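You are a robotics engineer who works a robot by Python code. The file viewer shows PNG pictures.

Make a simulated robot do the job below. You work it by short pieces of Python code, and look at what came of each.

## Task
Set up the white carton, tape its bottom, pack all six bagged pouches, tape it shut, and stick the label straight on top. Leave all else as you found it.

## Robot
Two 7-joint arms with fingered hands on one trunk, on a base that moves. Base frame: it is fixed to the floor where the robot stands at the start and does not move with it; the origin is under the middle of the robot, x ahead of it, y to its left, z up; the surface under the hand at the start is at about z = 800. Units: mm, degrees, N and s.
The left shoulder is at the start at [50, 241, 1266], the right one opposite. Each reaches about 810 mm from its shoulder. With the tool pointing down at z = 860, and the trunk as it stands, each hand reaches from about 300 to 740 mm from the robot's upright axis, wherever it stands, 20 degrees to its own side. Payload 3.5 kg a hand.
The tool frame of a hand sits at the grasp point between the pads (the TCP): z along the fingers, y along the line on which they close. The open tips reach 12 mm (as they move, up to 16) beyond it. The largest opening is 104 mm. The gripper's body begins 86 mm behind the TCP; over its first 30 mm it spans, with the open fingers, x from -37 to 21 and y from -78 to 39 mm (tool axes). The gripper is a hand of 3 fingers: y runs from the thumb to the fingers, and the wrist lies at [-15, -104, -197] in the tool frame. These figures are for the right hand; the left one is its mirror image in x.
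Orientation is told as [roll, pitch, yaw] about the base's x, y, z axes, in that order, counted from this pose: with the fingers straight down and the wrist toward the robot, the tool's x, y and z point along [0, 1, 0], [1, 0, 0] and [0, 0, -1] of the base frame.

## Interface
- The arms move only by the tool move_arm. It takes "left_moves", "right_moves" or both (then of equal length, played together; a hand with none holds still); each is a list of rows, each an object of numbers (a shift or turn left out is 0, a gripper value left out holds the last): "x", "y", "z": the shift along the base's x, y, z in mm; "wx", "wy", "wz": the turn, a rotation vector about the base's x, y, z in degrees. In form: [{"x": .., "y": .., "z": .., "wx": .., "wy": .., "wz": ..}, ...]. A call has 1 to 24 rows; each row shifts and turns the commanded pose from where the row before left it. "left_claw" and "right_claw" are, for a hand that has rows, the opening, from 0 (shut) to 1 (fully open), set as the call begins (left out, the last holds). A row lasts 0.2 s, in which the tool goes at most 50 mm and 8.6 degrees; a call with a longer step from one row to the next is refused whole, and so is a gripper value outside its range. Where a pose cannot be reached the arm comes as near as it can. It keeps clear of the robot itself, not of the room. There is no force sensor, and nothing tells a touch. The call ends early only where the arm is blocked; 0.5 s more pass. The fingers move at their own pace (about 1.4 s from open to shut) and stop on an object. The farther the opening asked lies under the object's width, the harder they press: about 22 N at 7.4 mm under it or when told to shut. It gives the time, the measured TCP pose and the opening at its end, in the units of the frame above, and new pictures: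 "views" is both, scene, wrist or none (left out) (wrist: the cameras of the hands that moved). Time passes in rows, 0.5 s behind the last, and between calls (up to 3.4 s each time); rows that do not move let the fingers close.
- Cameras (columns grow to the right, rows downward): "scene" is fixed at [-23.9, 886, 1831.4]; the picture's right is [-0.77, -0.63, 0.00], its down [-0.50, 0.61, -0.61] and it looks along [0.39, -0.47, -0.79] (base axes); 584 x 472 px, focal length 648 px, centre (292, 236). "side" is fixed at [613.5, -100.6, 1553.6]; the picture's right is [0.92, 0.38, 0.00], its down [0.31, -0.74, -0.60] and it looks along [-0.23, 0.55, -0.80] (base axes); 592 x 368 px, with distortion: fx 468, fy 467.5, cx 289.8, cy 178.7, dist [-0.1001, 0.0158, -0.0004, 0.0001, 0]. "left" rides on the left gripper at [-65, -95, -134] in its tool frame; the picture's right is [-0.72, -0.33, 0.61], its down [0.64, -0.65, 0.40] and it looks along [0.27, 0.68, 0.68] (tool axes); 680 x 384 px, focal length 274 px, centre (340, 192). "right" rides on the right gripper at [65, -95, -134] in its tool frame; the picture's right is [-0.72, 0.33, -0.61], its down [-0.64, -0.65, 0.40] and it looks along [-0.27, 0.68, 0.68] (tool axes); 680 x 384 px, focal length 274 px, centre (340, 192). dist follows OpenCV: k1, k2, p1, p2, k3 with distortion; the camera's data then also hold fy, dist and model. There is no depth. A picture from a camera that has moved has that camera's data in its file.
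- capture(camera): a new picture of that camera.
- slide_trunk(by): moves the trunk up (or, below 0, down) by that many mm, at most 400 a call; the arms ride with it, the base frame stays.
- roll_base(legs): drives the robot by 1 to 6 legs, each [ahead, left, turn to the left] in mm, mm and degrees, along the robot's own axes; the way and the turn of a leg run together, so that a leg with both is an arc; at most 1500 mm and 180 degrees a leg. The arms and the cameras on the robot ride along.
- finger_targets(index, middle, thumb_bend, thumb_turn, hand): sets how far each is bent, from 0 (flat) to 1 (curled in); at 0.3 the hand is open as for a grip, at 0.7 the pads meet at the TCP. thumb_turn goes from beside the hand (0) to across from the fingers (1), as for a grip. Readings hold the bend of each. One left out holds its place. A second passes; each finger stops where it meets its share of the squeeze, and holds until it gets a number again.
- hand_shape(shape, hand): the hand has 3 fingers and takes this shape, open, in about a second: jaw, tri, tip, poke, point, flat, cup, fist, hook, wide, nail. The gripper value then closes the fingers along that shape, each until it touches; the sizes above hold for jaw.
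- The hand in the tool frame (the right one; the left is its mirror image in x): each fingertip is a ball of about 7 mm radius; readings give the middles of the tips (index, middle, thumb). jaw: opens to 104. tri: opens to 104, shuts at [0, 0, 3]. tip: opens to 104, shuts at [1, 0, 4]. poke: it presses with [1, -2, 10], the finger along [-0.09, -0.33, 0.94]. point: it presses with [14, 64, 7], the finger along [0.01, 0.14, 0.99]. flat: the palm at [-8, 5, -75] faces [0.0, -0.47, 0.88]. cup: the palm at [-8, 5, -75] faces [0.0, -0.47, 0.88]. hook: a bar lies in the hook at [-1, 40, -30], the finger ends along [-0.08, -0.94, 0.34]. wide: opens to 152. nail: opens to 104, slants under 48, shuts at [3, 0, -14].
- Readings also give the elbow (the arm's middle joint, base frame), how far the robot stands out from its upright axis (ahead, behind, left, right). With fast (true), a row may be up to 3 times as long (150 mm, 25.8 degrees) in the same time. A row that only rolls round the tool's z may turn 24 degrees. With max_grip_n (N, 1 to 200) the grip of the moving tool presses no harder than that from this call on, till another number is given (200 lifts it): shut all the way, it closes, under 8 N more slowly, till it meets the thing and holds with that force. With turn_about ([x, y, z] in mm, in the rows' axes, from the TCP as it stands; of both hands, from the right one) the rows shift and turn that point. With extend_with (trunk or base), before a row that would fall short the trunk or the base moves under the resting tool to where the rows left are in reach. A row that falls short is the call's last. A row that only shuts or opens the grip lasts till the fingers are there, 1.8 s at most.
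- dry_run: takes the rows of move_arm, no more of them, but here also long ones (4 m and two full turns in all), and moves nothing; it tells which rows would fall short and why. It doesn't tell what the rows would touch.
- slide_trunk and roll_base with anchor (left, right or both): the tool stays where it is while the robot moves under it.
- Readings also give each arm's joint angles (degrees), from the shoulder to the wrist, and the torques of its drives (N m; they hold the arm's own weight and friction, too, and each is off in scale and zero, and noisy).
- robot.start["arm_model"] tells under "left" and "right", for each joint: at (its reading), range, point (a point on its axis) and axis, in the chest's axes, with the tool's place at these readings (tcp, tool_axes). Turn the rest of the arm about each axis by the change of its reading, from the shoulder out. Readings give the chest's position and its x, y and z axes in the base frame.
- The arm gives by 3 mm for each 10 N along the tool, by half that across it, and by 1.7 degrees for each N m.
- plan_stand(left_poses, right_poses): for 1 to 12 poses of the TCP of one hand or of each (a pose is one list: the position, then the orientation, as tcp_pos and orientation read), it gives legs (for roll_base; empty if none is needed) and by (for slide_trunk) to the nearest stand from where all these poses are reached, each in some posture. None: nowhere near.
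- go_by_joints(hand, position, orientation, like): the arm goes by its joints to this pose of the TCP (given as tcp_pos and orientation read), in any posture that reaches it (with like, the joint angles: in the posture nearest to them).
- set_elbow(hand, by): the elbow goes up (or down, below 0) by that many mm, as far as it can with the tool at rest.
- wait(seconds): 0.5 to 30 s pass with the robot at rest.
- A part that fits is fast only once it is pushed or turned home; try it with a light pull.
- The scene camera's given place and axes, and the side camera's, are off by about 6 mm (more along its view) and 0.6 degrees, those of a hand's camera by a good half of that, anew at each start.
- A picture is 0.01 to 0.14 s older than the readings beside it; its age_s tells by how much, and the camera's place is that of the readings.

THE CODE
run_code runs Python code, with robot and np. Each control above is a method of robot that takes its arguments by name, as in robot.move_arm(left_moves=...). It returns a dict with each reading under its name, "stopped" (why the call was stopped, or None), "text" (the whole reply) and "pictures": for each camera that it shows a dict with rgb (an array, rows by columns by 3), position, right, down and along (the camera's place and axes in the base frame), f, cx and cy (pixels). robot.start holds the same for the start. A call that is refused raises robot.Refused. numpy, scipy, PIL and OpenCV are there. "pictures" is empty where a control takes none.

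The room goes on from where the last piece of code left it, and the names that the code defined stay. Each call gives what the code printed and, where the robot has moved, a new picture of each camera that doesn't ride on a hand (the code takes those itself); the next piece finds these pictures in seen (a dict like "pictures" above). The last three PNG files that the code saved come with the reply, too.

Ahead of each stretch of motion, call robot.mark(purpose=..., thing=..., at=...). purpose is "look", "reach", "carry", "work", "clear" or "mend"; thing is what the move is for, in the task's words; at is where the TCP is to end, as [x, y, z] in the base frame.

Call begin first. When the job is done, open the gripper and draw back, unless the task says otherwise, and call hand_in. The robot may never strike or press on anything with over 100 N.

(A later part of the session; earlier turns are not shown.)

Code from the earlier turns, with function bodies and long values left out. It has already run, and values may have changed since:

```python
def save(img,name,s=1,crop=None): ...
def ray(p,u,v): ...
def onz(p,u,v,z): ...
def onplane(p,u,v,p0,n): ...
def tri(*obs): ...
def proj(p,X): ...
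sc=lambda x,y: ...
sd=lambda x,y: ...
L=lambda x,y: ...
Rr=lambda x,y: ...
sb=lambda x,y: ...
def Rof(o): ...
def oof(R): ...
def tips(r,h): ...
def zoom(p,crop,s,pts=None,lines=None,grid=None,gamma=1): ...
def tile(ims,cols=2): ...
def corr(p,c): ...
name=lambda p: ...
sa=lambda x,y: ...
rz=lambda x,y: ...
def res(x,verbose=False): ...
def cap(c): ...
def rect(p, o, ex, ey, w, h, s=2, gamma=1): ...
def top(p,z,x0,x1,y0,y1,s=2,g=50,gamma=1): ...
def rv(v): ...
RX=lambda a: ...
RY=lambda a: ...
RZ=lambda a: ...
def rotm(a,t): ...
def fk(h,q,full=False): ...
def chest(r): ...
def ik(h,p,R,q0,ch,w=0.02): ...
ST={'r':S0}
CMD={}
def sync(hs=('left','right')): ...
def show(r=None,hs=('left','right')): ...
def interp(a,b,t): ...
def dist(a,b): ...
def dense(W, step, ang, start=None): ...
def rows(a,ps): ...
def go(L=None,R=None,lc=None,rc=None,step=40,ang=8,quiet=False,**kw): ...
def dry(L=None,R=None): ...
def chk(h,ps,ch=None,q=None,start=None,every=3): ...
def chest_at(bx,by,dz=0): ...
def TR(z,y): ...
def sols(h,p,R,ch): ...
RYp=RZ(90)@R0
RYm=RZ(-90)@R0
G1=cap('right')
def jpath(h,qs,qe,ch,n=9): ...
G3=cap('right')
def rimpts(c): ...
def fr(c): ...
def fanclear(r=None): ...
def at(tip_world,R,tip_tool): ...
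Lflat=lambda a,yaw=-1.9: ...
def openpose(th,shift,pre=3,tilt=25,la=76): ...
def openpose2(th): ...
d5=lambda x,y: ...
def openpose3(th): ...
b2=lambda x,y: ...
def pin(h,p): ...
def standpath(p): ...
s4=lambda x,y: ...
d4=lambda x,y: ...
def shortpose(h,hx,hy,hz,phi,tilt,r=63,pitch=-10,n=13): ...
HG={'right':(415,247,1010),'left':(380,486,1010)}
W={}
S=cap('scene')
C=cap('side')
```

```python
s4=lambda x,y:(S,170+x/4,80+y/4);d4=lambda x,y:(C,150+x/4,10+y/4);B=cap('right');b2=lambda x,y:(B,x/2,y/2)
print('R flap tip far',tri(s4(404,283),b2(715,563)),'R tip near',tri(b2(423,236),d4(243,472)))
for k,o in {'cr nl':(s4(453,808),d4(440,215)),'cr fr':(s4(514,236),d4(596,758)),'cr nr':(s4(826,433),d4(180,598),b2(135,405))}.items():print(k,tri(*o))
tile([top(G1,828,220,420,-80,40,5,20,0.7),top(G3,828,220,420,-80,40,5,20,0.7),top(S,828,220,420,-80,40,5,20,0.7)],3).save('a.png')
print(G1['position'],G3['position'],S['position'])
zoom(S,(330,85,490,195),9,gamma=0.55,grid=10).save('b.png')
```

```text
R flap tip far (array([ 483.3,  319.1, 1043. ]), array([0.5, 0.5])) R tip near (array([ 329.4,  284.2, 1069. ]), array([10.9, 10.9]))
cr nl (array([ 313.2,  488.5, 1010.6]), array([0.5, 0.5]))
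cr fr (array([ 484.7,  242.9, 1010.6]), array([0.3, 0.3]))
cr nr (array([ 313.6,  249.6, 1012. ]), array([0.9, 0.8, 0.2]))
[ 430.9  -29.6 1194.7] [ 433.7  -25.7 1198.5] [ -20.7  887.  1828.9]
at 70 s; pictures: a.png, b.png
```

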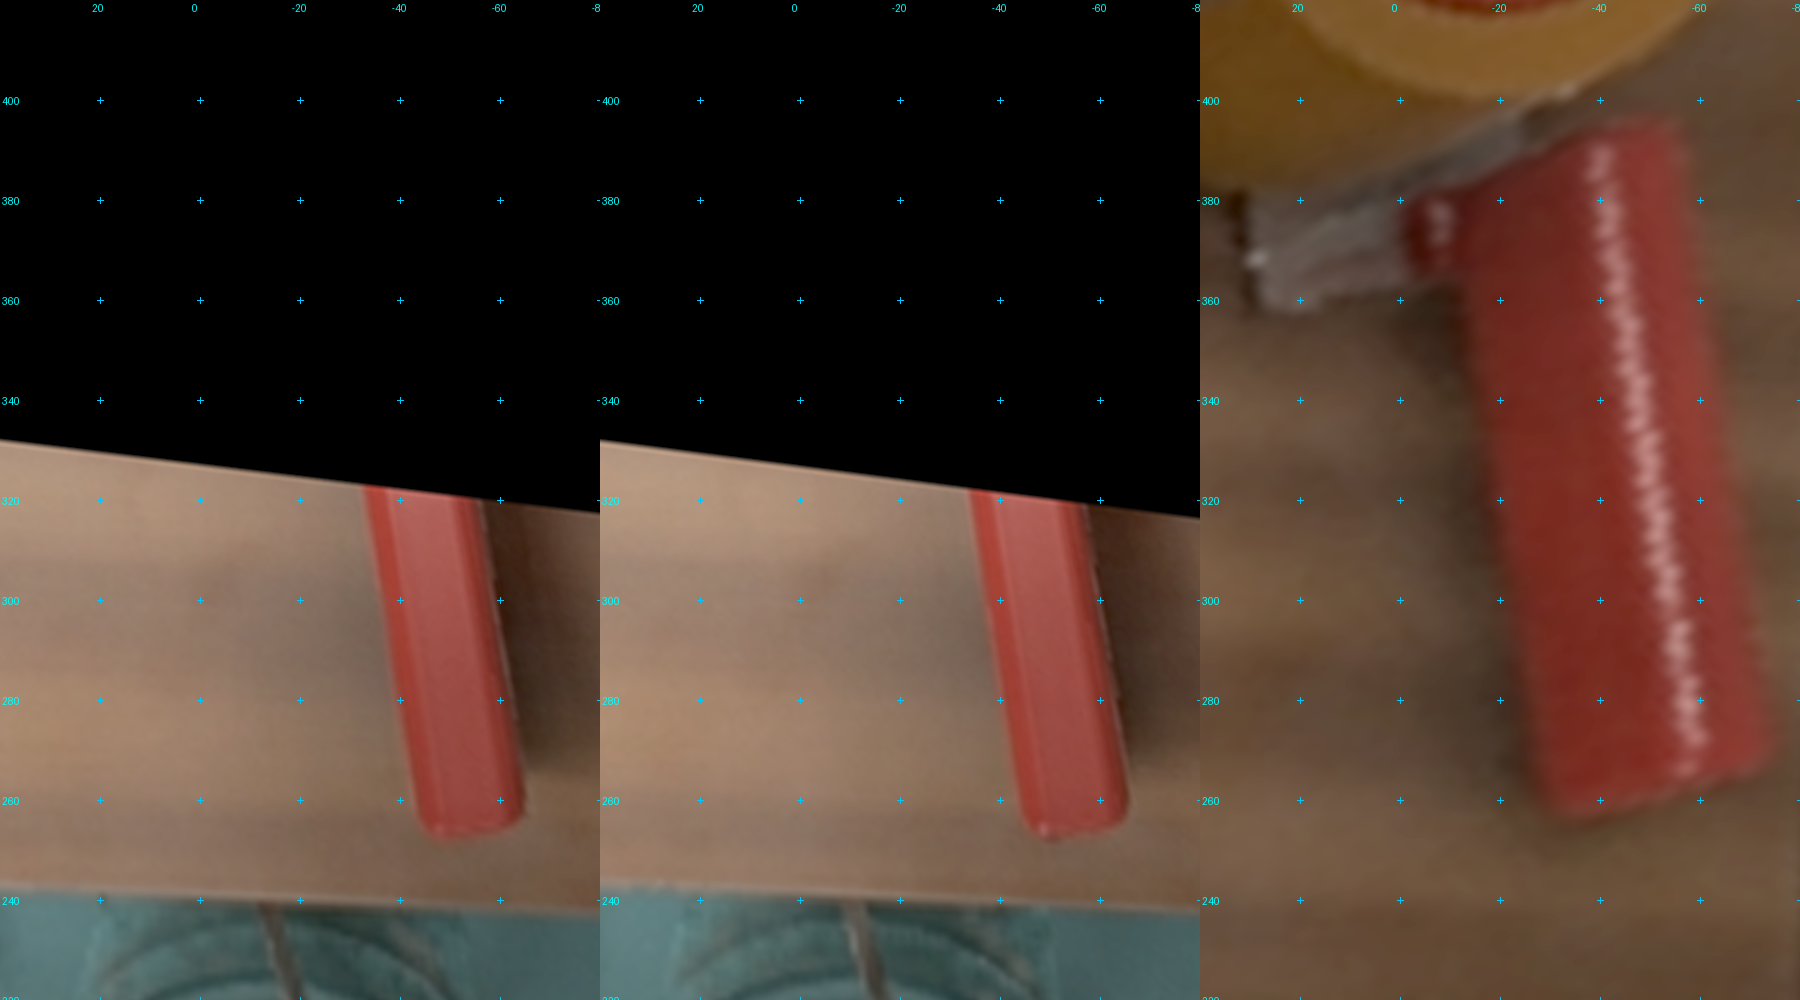

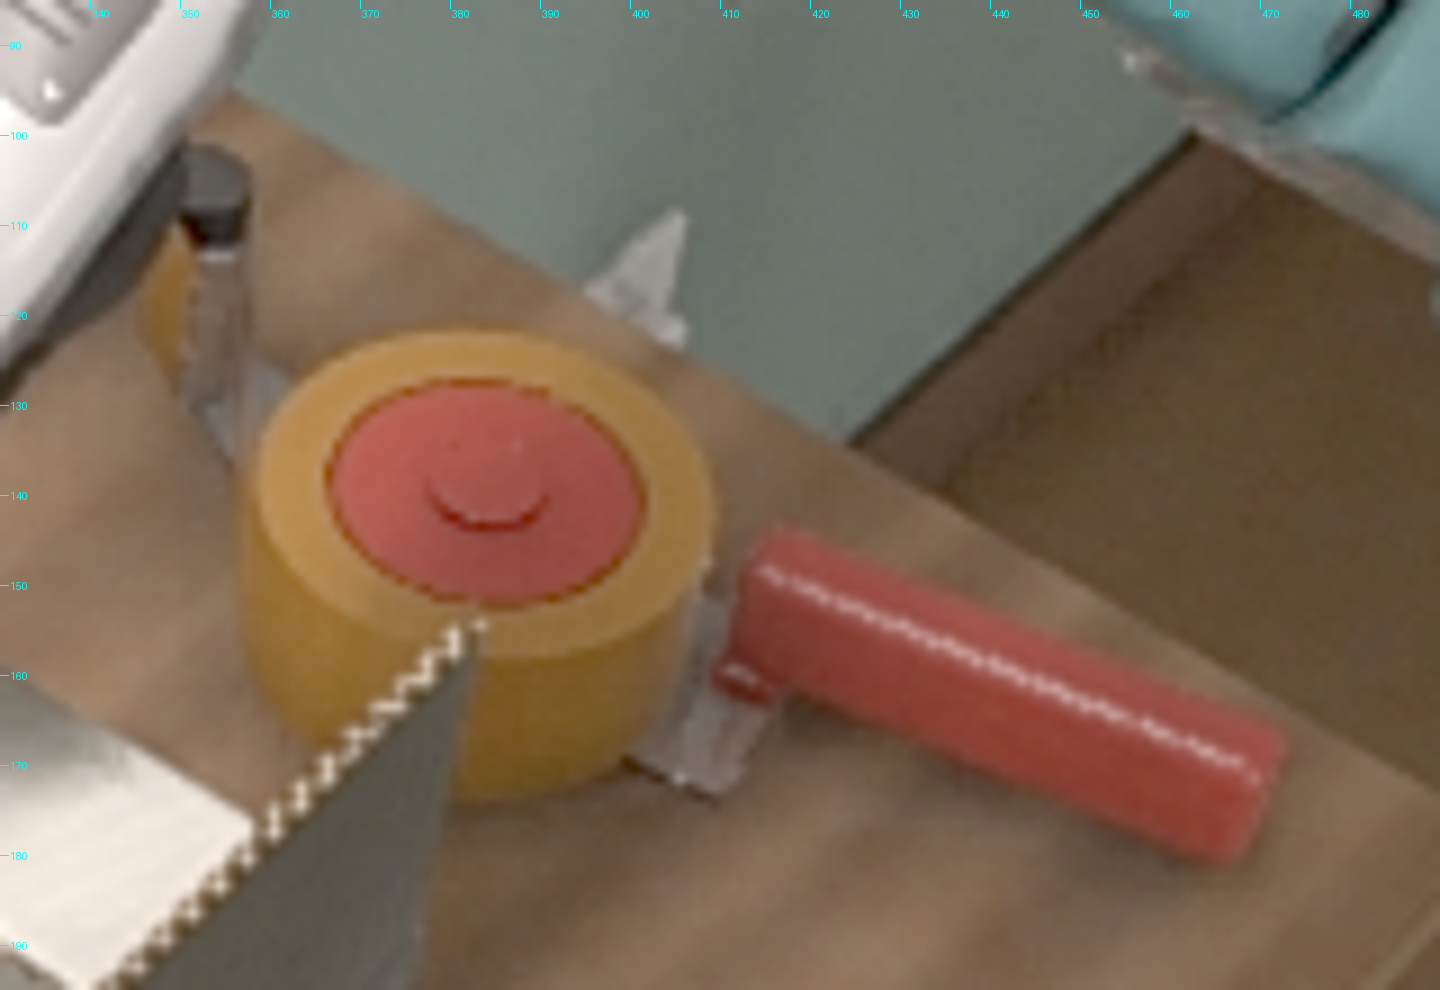

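```python
ga=np.array([np.cos(np.radians(8.5)),np.sin(np.radians(8.5)),0]);gs=np.array([0,0,1.]);gu=np.cross(gs,ga)
GUN0=(np.array([558,-39,827.]),np.array([ga,gu,gs]).T)   # roller centre, axes a,u,s
def gripT(p=55,a=-194,u=29.5,s=1):
    t=np.radians(p);return (np.array([a,u,s],float),TR([np.sin(t),0,-np.cos(t)],[0,-1,0]))
GT=gripT()
def hand_from_gun(G,GT_=None):
    g=GT_ or GT;return (G[0]+G[1]@g[0],G[1]@g[1])
def gunpose(p,lean,yaw=0):
    # lean>0: handle toward +y
    return (np.array(p,float),RZ(yaw)@RX(-lean)@np.array([[0,0,-1],[0,-1,0],[-1,0,0.]]).T)
chn=(np.array([-80+20,472,1330.]),RY(2.9))
grasp=hand_from_gun(GUN0);print(grasp[0],oof(grasp[1]))
path=[(grasp[0]+[-20,0,120],grasp[1]),grasp,(grasp[0]+[0,0,150],grasp[1])]+[hand_from_gun(gunpose(p,l)) for p,l in [([399,180,960],-45),([399,233,965],-45),([399,233,1020],-20),([399,260,1028],0),([399,480,1028],20),([399,500,1010],40),([399,500,965],45)]]
chk('right',path,ch=chn,start={'right':(np.array([430,325,1030.]),RYp)},every=2)
```

```text
[361.8 -38.5 828. ] [ 55.    0.  -81.5]
r 0 [ 423.  295. 1023.] [ 46.  34. -34.  83.  83. -78. -52.] e0.0 elb [ 154.   77. 1155.]
r 2 [ 408.  234. 1010.] [ 24.  44. -19.  94.  88. -59. -40.] e0.0 elb [  67.   28. 1132.]
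r 4 [393. 174. 996.] [  1.  45.  -2. 100.  88. -41. -28.] e0.0 elb [ -17.   18. 1115.]
r 6 [379. 113. 982.] [-13.  36.  12. 104.  77. -29.  -9.] e0.0 elb [ -81.   48. 1091.]
r 8 [364.  52. 968.] [-14.  16.  27. 106.  54. -31.  14.] e0.0 elb [-101.  134. 1049.]
r 10 [349.  -8. 955.] [ -7.   0.  39. 107.  28. -36.  37.] e0.0 elb [ -68.  212. 1028.]
r 12 [348. -38. 908.] [ -3.  -1.  40.  98.  13. -30.  56.] e0.0 elb [ -50.  219. 1026.]
r 14 [362. -38. 828.] [ -0.   4.  35.  75.  12. -12.  59.] e0.0 elb [ -32.  195. 1028.]
r 16 [362. -38. 928.] [ -4.   3.  35. 100.   7. -33.  67.] e0.0 elb [ -51.  200. 1028.]
r 18 [365. -32. 988.] [-11.  13.  30. 107.  13. -28.  67.] e0.0 elb [ -88.  151. 1041.]
r 20 [ 373.  -20. 1007.] [-20.  33.  19.  96.  16.   4.  67.] e0.0 elb [-113.   59. 1090.]
r 22 [ 380.   -8. 1027.] [-17.  47.   9.  82.   8.  33.  68.] e0.0 elb [ -81.    6. 1130.]
r 24 [ 387.    4. 1047.] [-2. 55. -3. 65. -5. 59. 65.] e0.0 elb [ -25.  -16. 1155.]
r 26 [ 394.   16. 1066.] [ 23.  57. -17.  48. -22.  82.  59.] e0.0 elb [  44.  -18. 1179.]
r 28 [ 398.   75. 1081.] [ 24.  61. -23.  62. -24.  77.  55.] e0.0 elb [  41.  -27. 1193.]
r 30 [ 398.  118. 1155.] [ 26.  76. -24.  91. -33.  57.  70.] e0.0 elb [  17.  -58. 1261.]
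r 32 [ 398.  185. 1207.] [ 49.  73. -32. 109. -69.  57. 106.] e0.0 elb [  51.  -52. 1275.]
r 34 [ 398.  288. 1222.] [ 69.  54. -46. 119. -97.  72. 135.] e0.0 elb [ 146.   -0. 1268.]
r 36 [ 398.  403. 1221.] [  79.   30.  -57.  115. -113.   84.  150.] e0.0 elb [ 228.   99. 1278.]
r 38 [ 398.  519. 1220.] [  87.    7.  -66.   97. -120.   90.  156.] e0.0 elb [ 262.  223. 1307.]
r 40 [ 398.  602. 1178.] [  97.  -20.  -86.   63. -114.   88.  150.] e0.0 elb [ 234.  360. 1353.]
r 41 [ 398.  616. 1123.] [  91.  -21.  -90.   62. -120.   85.  150.] e14.5 elb [ 231.  366. 1320.]
at 70 s; pictures: none, as the robot has not moved
```

```python
robot.mark(purpose='reach',thing='long bottom flaps',at=[503,325,1078])
r=robot.slide_trunk(by=70);ST['r']=r;sync()
r=robot.roll_base(legs=[[50,77,0]],anchor='left');ST['r']=r;sync();show()
Rl=RY(-4)@RYm;Rr_=RY(-4)@RYp
go([([358,385,1135],Rl),([356,368,1085],Rl)],[([495,310,1140],Rr_),([520,300,1120],Rr_)],lc=1.0,step=30)
print(tips(ST['r'],'left'),tips(ST['r'],'right'))
zoom(cap('side'),(150,10,400,300),4,grid=20).save('b.png');zoom(cap('left'),(0,0,680,384),2).save('a.png')
```

```text
t 73.5 stopped: None base [-84.1, 471.1, 0.2] chest [-65.7, 471.7, 1329.3]
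  left [ 379.5  439.6 1144.2] [10.1, -7.6, -91.5] gap 0.0 bend [0.7, 0.71, 0.7, 1.0] err [0. 0. 0.] [0. 0. 0.] 
    q [58.1, 11.1, -41.6, 95.8, 68.4, -83.6, -33.4] tq [12.86, -0.84, 4.86, 3.36, 0.27, 0.58, -0.03] elb [212.5, 752.4, 1173.9]
  right [ 463.8  369.  1144.5] [-10.1, -7.7, 91.4] gap 0.1 bend [0.69, 0.72, 0.7, 1.0] err [0. 0. 0.] [0. 0. 0.] 
    q [62.1, 20.0, -31.2, 76.0, 78.7, -89.2, -57.5] tq [15.13, 0.31, 3.6, 2.92, 0.47, 0.48, 0.1] elb [216.6, 145.3, 1202.9]
t 74.9 stopped: None base [-84.1, 471.2, 0.2] chest [-65.6, 472.1, 1329.6]
  left [ 358.5  369.5 1086.3] [4.1, 0.1, -90.0] gap 99.0 bend [0.3, 0.3, 0.33, 0.97] err [2.5 1.5 1.3] [ 0.1 -0.1 -0. ] 
    q [60.8, 0.8, -54.3, 83.4, 63.2, -80.2, -26.8] tq [12.95, -1.5, 5.06, 3.76, 0.25, 0.51, 0.0] elb [222.7, 693.6, 1184.3]
  right [ 520.6  300.8 1120.7] [-3.9, 0.0, 90.2] gap 0.1 bend [0.69, 0.72, 0.7, 1.0] err [0.6 0.8 0.7] [-0.   0.1  0.2] 
    q [77.4, 14.5, -35.9, 37.2, 75.6, -93.2, -77.1] tq [16.79, 0.62, 2.09, 4.14, 0.42, 0.19, 0.01] elb [248.6, 173.6, 1274.2]
[[ 353.4  311.1 1082.9]
 [ 370.5  310.8 1082.7]
 [ 358.3  429.3 1084.2]] [[ 514.   309.  1116.6]
 [ 530.3  300.6 1119.9]
 [ 520.   305.1 1120.8]]
at 75 s; pictures: scene, side, b.png, a.png
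```

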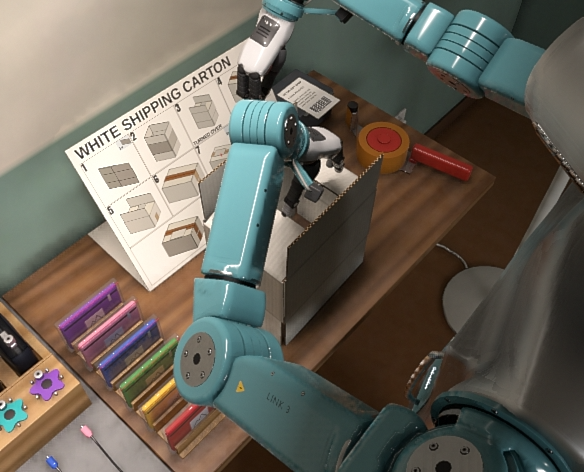

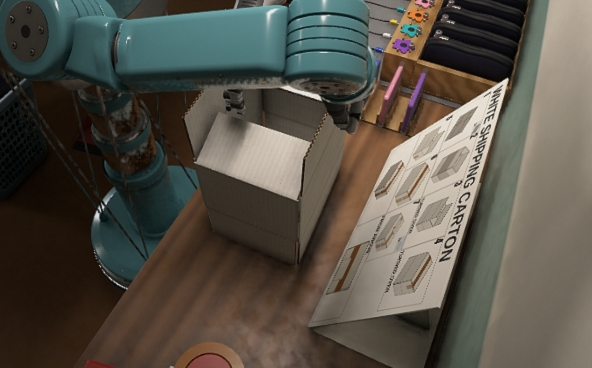

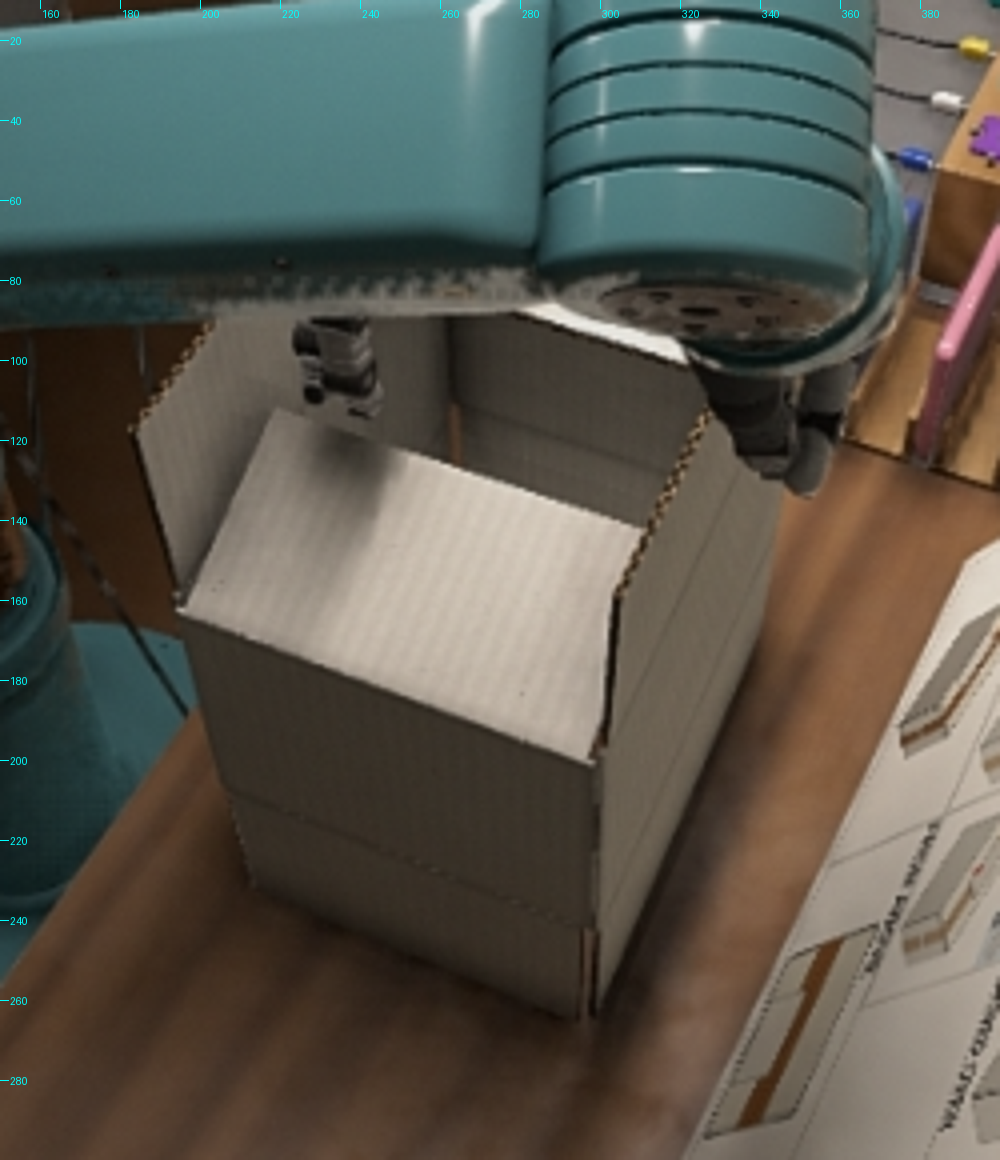

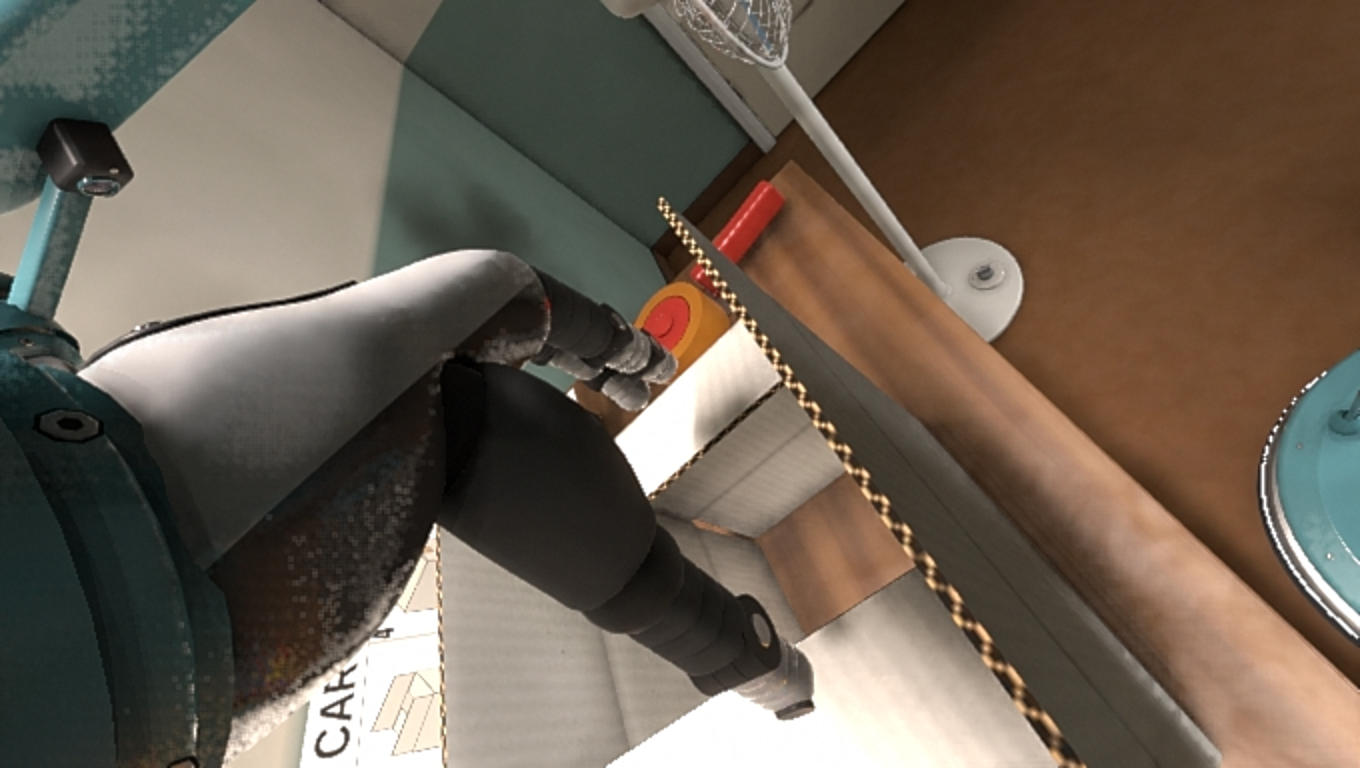

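```python
def farpose(phi,y=318,hx=484.6,hz=1013,R=None,dn=0):
    t=np.radians(phi);r=np.interp(phi,[0,90],[64,52]);n=np.interp(phi,[0,40,90],[21,16,14])-dn
    return (np.array([hx-r*np.sin(t)+n*np.cos(t),y,hz+r*np.cos(t)+n*np.sin(t)]),Rr_ if R is None else R)
robot.mark(purpose='work',thing='long bottom flaps',at=[433,318,1028])
go([([355,366,1050],Rl),([355,366,1017],Rl)],[([518,310,1098],Rr_),([514,318,1078],Rr_)],step=20,quiet=True)
go(R=[farpose(p) for p in (0,12,25,38,50)],step=17);show(hs=['left'])
zoom(cap('side'),(150,10,400,300),4,grid=20).save('b.png');zoom(cap('right'),(0,0,680,384),2).save('a.png')
```

```text
t 78.0 stopped: None base [-84.1, 471.2, 0.2] chest [-65.4, 472.1, 1329.5]
  right [ 451.5  317.8 1060.1] [-3.8, 0.1, 89.9] gap 0.1 bend [0.69, 0.72, 0.7, 1.0] err [ 0.8 -0.2 -1.7] [-0.1  0.2 -0.1] 
    q [56.8, 23.4, -33.8, 72.1, 75.5, -90.8, -62.1] tq [15.5, 0.16, 3.44, 3.3, 0.71, 0.07, 0.07] elb [198.6, 128.1, 1181.8]
t 78.0 stopped: None base [-84.1, 471.2, 0.2] chest [-65.4, 472.1, 1329.5]
  left [ 355.2  366.6 1017.7] [4.1, -0.2, -89.9] gap 97.4 bend [0.3, 0.3, 0.35, 0.97] err [0.2 0.6 0.7] [-0.2 -0.1  0.1] 
    q [54.5, 1.3, -57.4, 79.8, 59.8, -73.0, -31.7] tq [12.46, -1.7, 4.4, 3.25, 0.03, 0.4, -0.09] elb [202.5, 696.3, 1152.2]
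at 79 s; pictures: scene, side, b.png, a.png
```

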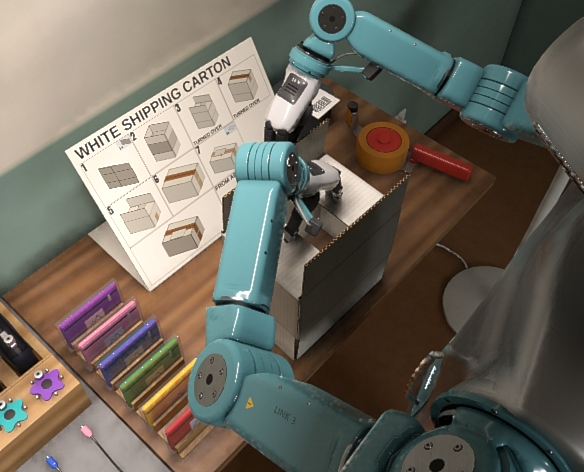

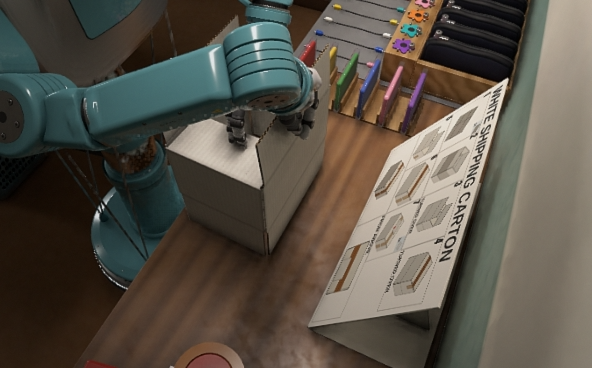

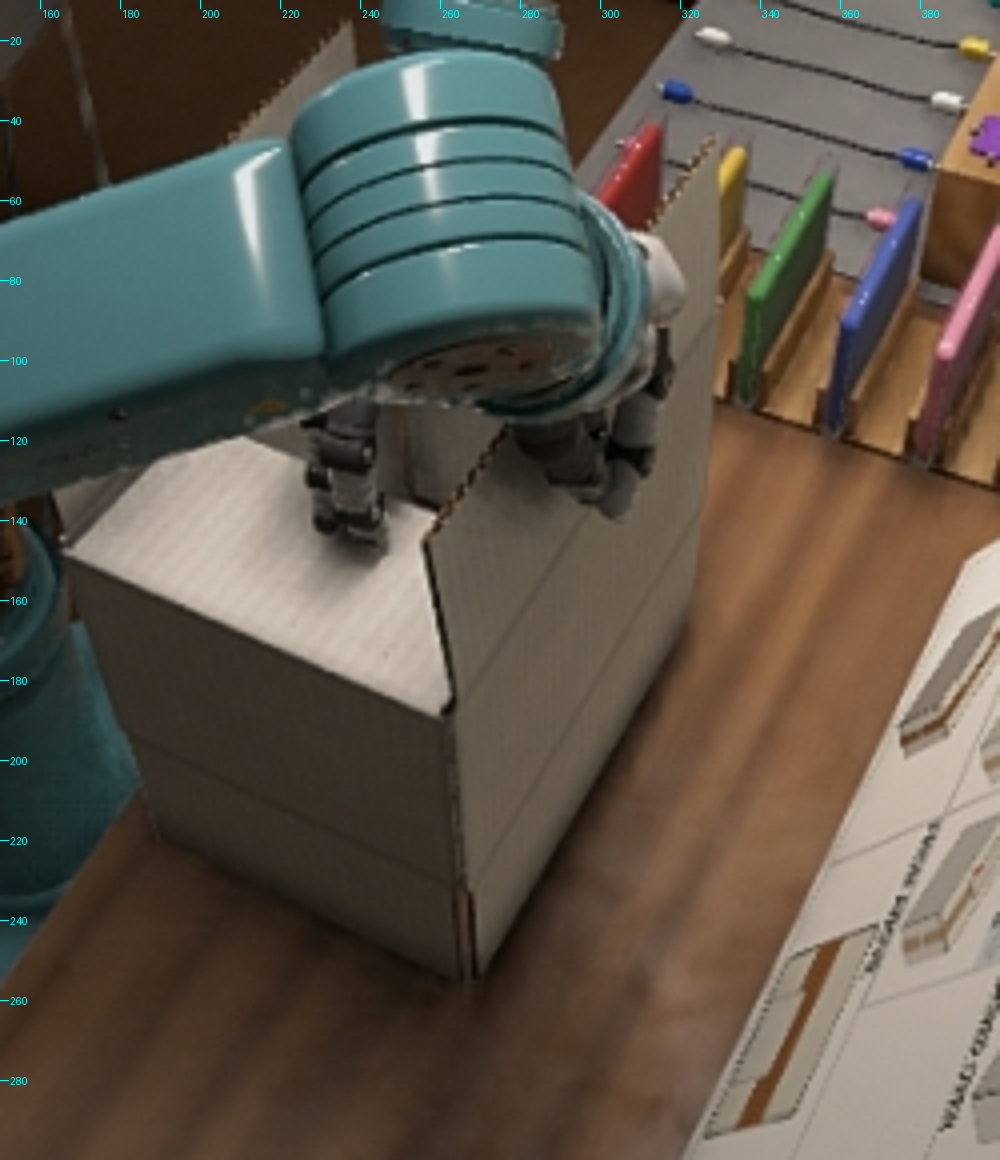

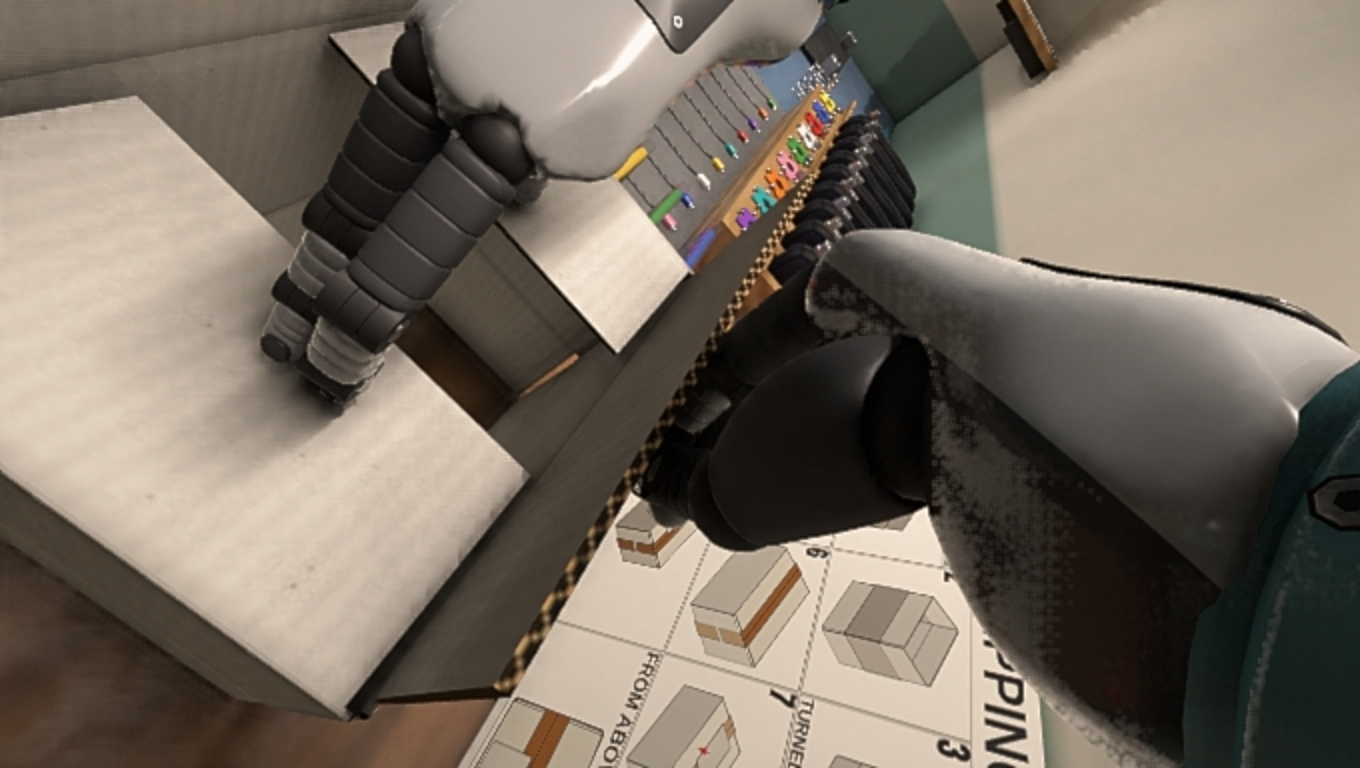

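```python
S=cap('scene');C=cap('side');B=cap('right');A=cap('left')
d4=lambda x,y:(C,150+x/4,10+y/4);b2=lambda x,y:(B,x/2,y/2)
print('far flap top r',tri(d4(429,540),b2(503,690)),'hinge fr',tri(d4(449,708),b2(365,712)),'short hinge fr',tri(d4(442,716),b2(348,718)))
print('R short tip near',tri(d4(243,437),b2(136,97)),'R short tip far',onz(*b2(527,475),1008))
print('cr nr',onz(*d4(65,542),1012),'bot fr',onz(*d4(468,982),800),'bot nr',onz(*d4(160,838),800),'far top l',onz(*d4(713,138),1095),'near top l',onz(*d4(348,20),1097))
print('scene: nl bot',onz(S,296,359,800),'nl cr',onz(S,300,299,1012),'nl top',onz(S,305,264,1097),'nr top',onz(S,408,172,1097))
zoom(S,(190,120,440,380),4,grid=20).save('a.png');zoom(A,(0,0,680,384),2).save('b.png')
```

```text
far flap top r (array([ 423.4,  245.4, 1097.4]), array([0.6, 0.6])) hinge fr (array([ 429. ,  241.5, 1013.4]), array([0.4, 0.4])) short hinge fr (array([ 427.1,  239.2, 1010.4]), array([0.3, 0.3]))
R short tip near (array([ 311.8,  304.7, 1053.8]), array([8.3, 8.3])) R short tip far [ 431.4  322.6 1008. ]
cr nr [ 259.4  257.5 1012. ] bot fr [427.1 241.5 800. ] bot nr [261.4 255.2 800. ] far top l [ 438.8  480.1 1095. ] near top l [ 271.7  495.2 1097. ]
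scene: nl bot [281.4 492.7 800. ] nl cr [ 275.4  496.2 1012. ] nl top [ 274.3  489.6 1097. ] nr top [ 260.3  257.8 1097. ]
at 81 s; pictures: a.png, b.png
```

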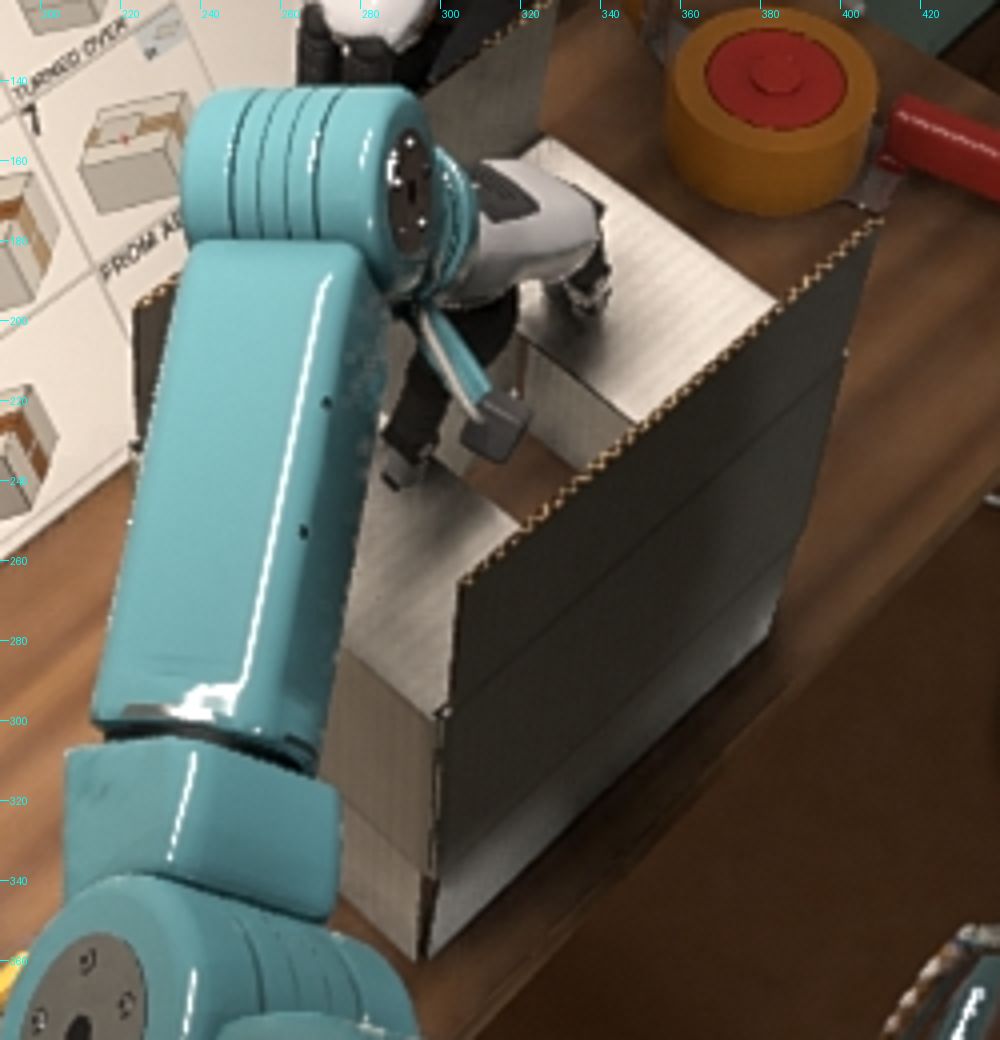

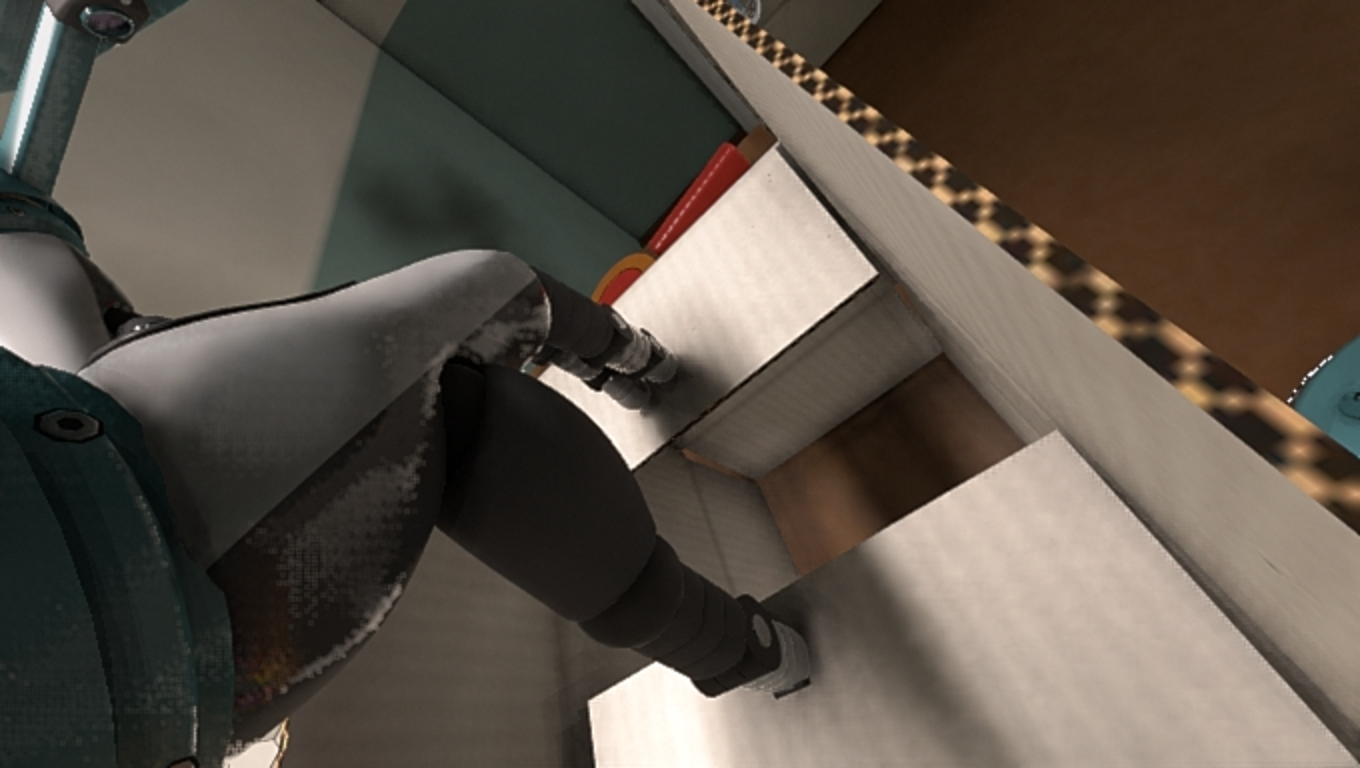

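```python
robot.mark(purpose='mend',thing='long bottom flaps',at=[232,365,1088])
go(L=[([392,366,1016],Rl),([392,367,994],Rl)],step=20)
Rn=RY(-18)@RYp
go(R=[([466,305,1075],Rr_),([462,262,1122],Rr_),([400,235,1132],RY(-8)@RYp),([290,238,1132],RY(-14)@RYp),([236,290,1122],Rn),([228,355,1095],Rn)],step=42)
S=cap('scene');C=cap('side');B=cap('right');A=cap('left')
zoom(S,(190,120,440,380),4,grid=20).save('a.png');zoom(C,(120,10,370,300),4,grid=20).save('b.png');zoom(B,(0,0,680,384),2).save('c.png')
```

```text
t 82.1 stopped: None base [-84.1, 471.2, 0.2] chest [-65.6, 472.1, 1329.6]
  left [392.  367.7 995.7] [4.1, -0.3, -89.9] gap 93.2 bend [0.3, 0.3, 0.38, 0.97] err [0.  0.7 1.7] [-0.3 -0.1  0.1] 
    q [56.4, -1.9, -56.1, 66.3, 62.5, -69.3, -41.3] tq [11.2, -0.89, 3.21, 3.03, -0.13, 0.25, -0.1] elb [206.5, 678.7, 1162.3]
t 85.2 stopped: None base [-84.1, 471.2, 0.2] chest [-63.5, 471.2, 1329.9]
  right [ 234.5  323.  1109.5] [-17.8, 0.2, 90.2] gap 0.1 bend [0.69, 0.72, 0.7, 1.0] err [  6.5 -32.   14.5] [-0.2  0.2  0.2] 
    q [27.5, 46.5, -21.6, 143.8, 73.3, -85.8, -30.0] tq [6.66, 3.95, 3.52, 1.67, 0.16, 0.65, 0.06] elb [70.3, 19.8, 1145.6]
at 86 s; pictures: scene, side, a.png, b.png, c.png
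```

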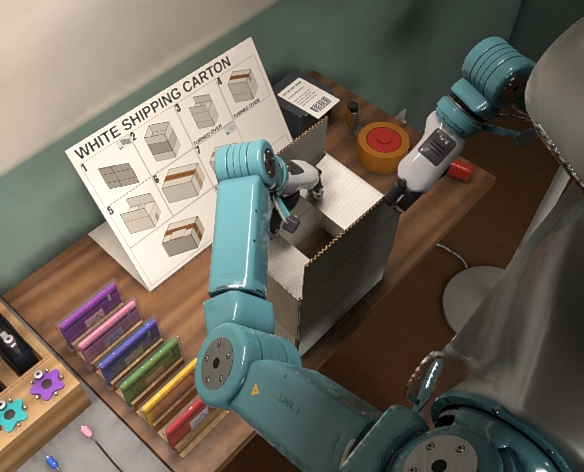

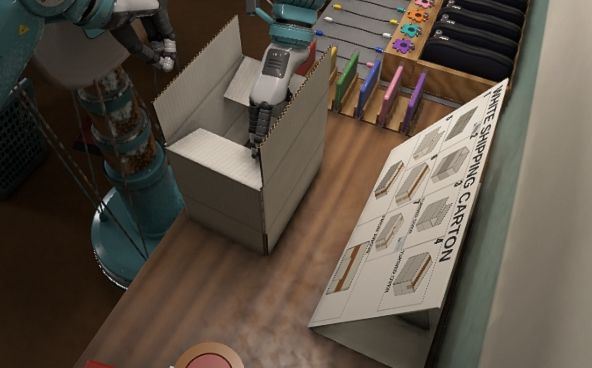

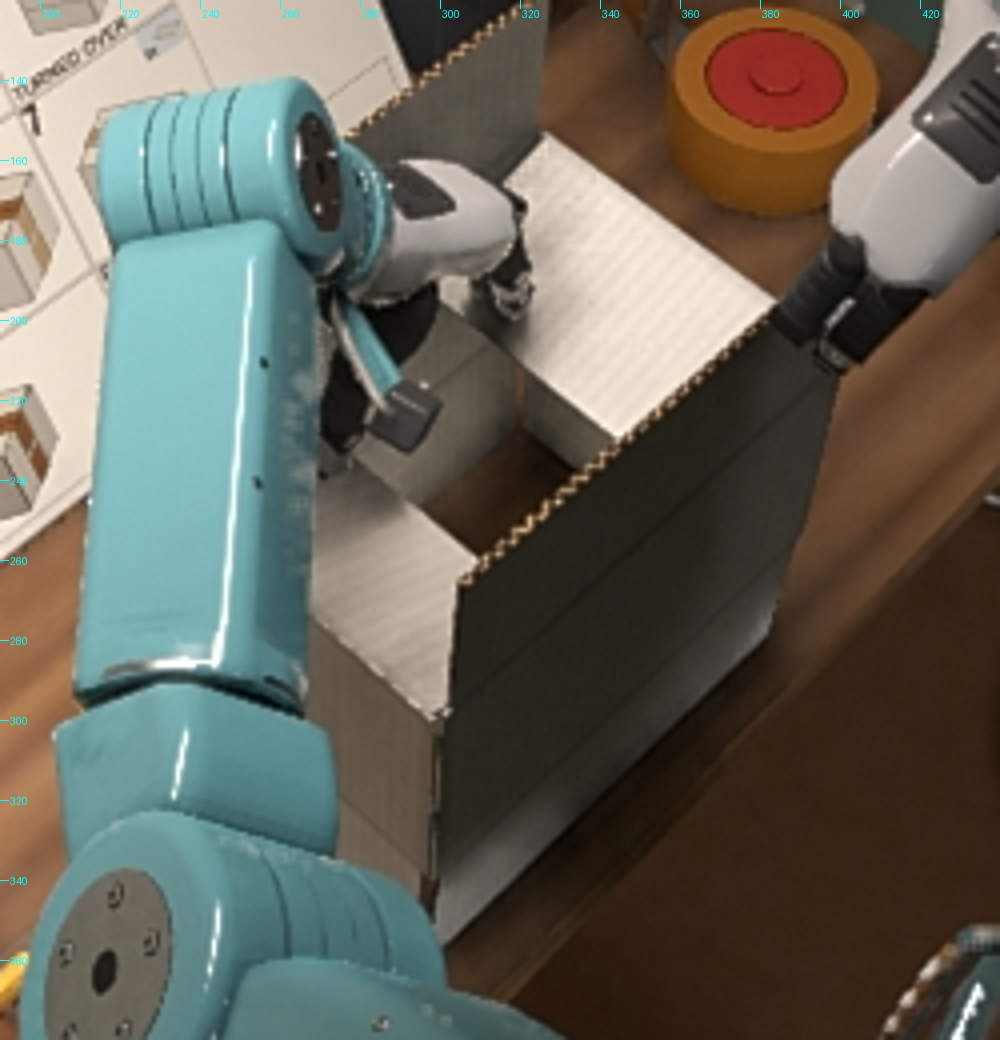

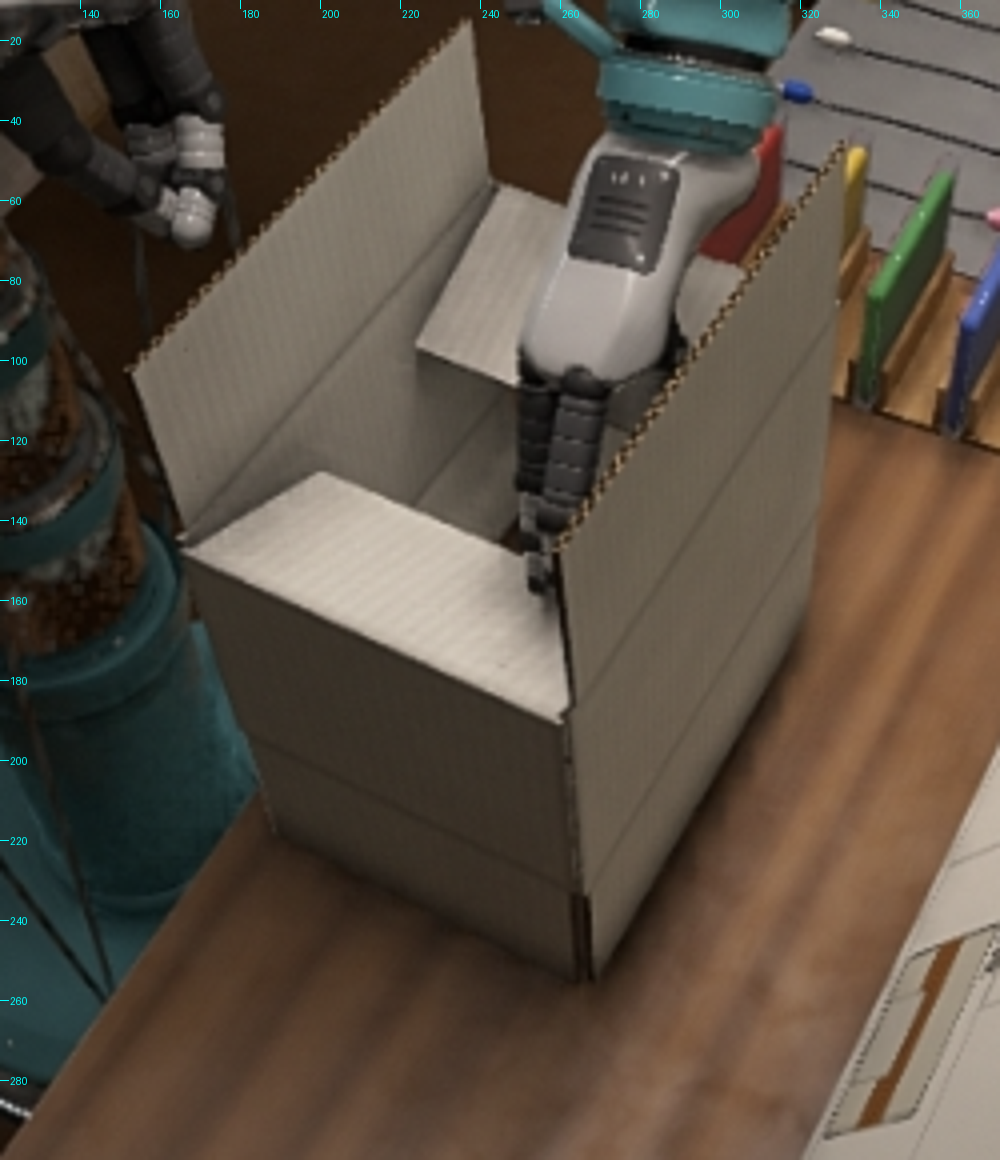

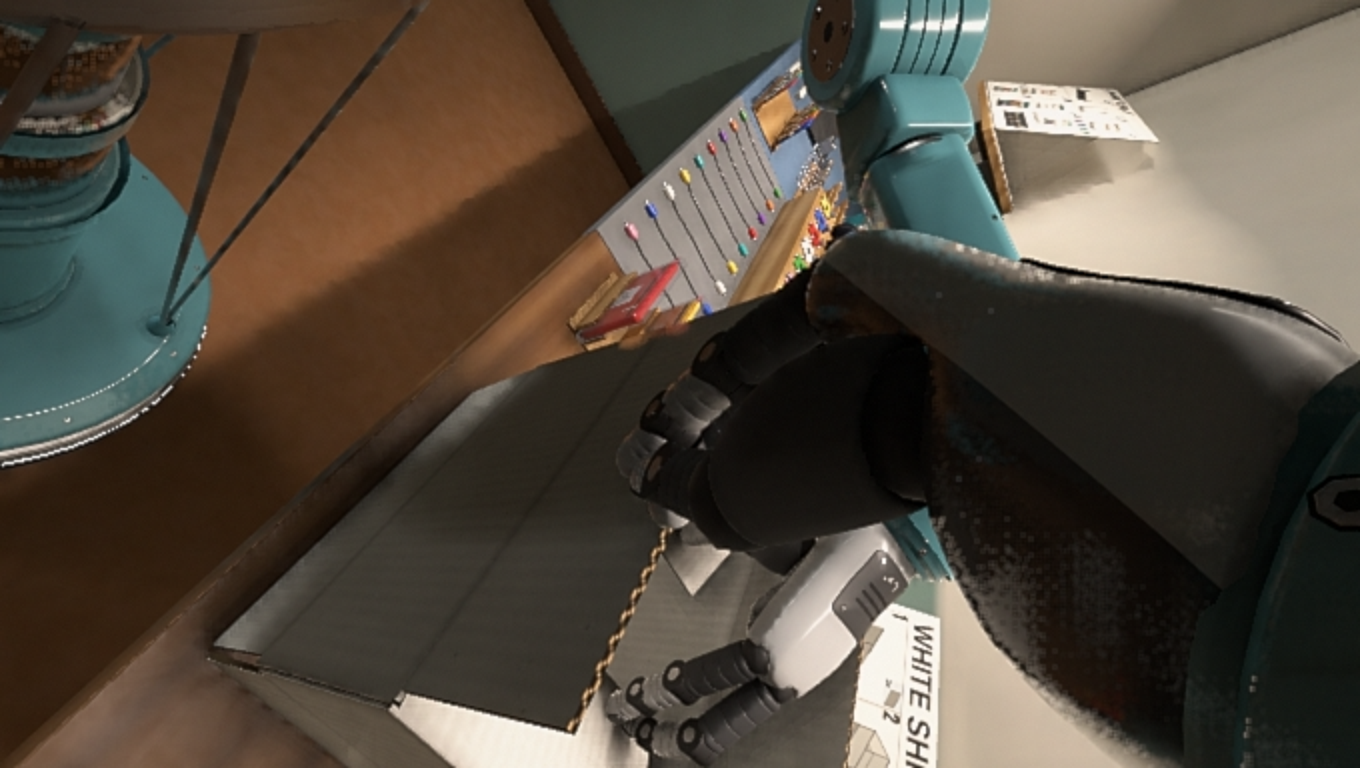

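```python
print(ST['r']['text'][-330:])
sync(['right'])
def go(L=None,R=None,lc=None,rc=None,step=40,ang=8,quiet=False,**kw):
    W={h:w for h,w in (('left',L),('right',R)) if w is not None};D=dense(W,step,ang);n=len(next(iter(D.values())))
    for i in range(0,n,24):
        a=dict(kw)
        for h in D:
            a[h+'_moves']=rows(CMD[h],D[h][i:i+24])
            c=lc if h=='left' else rc
            if c is not None and i==0:a[h+'_claw']=float(c)
        r=robot.move_arm(**a);ST['r']=r
        for h in D: CMD[h]=D[h][i:i+24][-1]
        tail=r['text'].split('chest axes')[-1].split('\n',1)[1:]
        if r['stopped'] or (tail and 'short' in tail[0]):
            print('STOPPED',r['stopped'],tail);show();sync(list(D));return False
        elif tail: print('note:',tail)
    if not quiet: show(hs=list(D))
    return True
def nearpose(phi,y,hx,hz=1013,R=None,dn=0,r0=74,r1=54):
    t=np.radians(phi);r=np.interp(phi,[0,45,90],[r0,r0-4,r1]);n=np.interp(phi,[0,40,90],[21,17,14])-dn
    return (np.array([hx+r*np.sin(t)-n*np.cos(t),y,hz+r*np.cos(t)+n*np.sin(t)]),R)
Rn=RY(-5)@RYp
Wn=[(np.array([236,355,1092.]),Rn)]+[nearpose(p,360,266.5,R=Rn) for p in (0,12,24,36)]
dry(R=Wn)
```

```text
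degrees)
right joints allow a turn about the tool's z of: [0.0, -200.0]
trunk travel left (down, up): [-423.0, 331.0]
robot x, y, heading: [-84.1, 471.2, 0.2]
stands out: [529.0, 240.0, 303.0, 524.0]
chest position: [-63.5, 471.2, 1329.9]
chest axes: [[0.9988, 0.0015, -0.0498], [-0.0015, 1.0, -0.0001], [0.0498, 0.0002, 0.9988]]
every row is in reach
right fingertips at the last pose, as now bent (base frame): [[287.0, 368.0, 1075.0], [303.0, 360.0, 1079.0], [293.0, 364.0, 1080.0]]
at 88 s; pictures: scene, side
```

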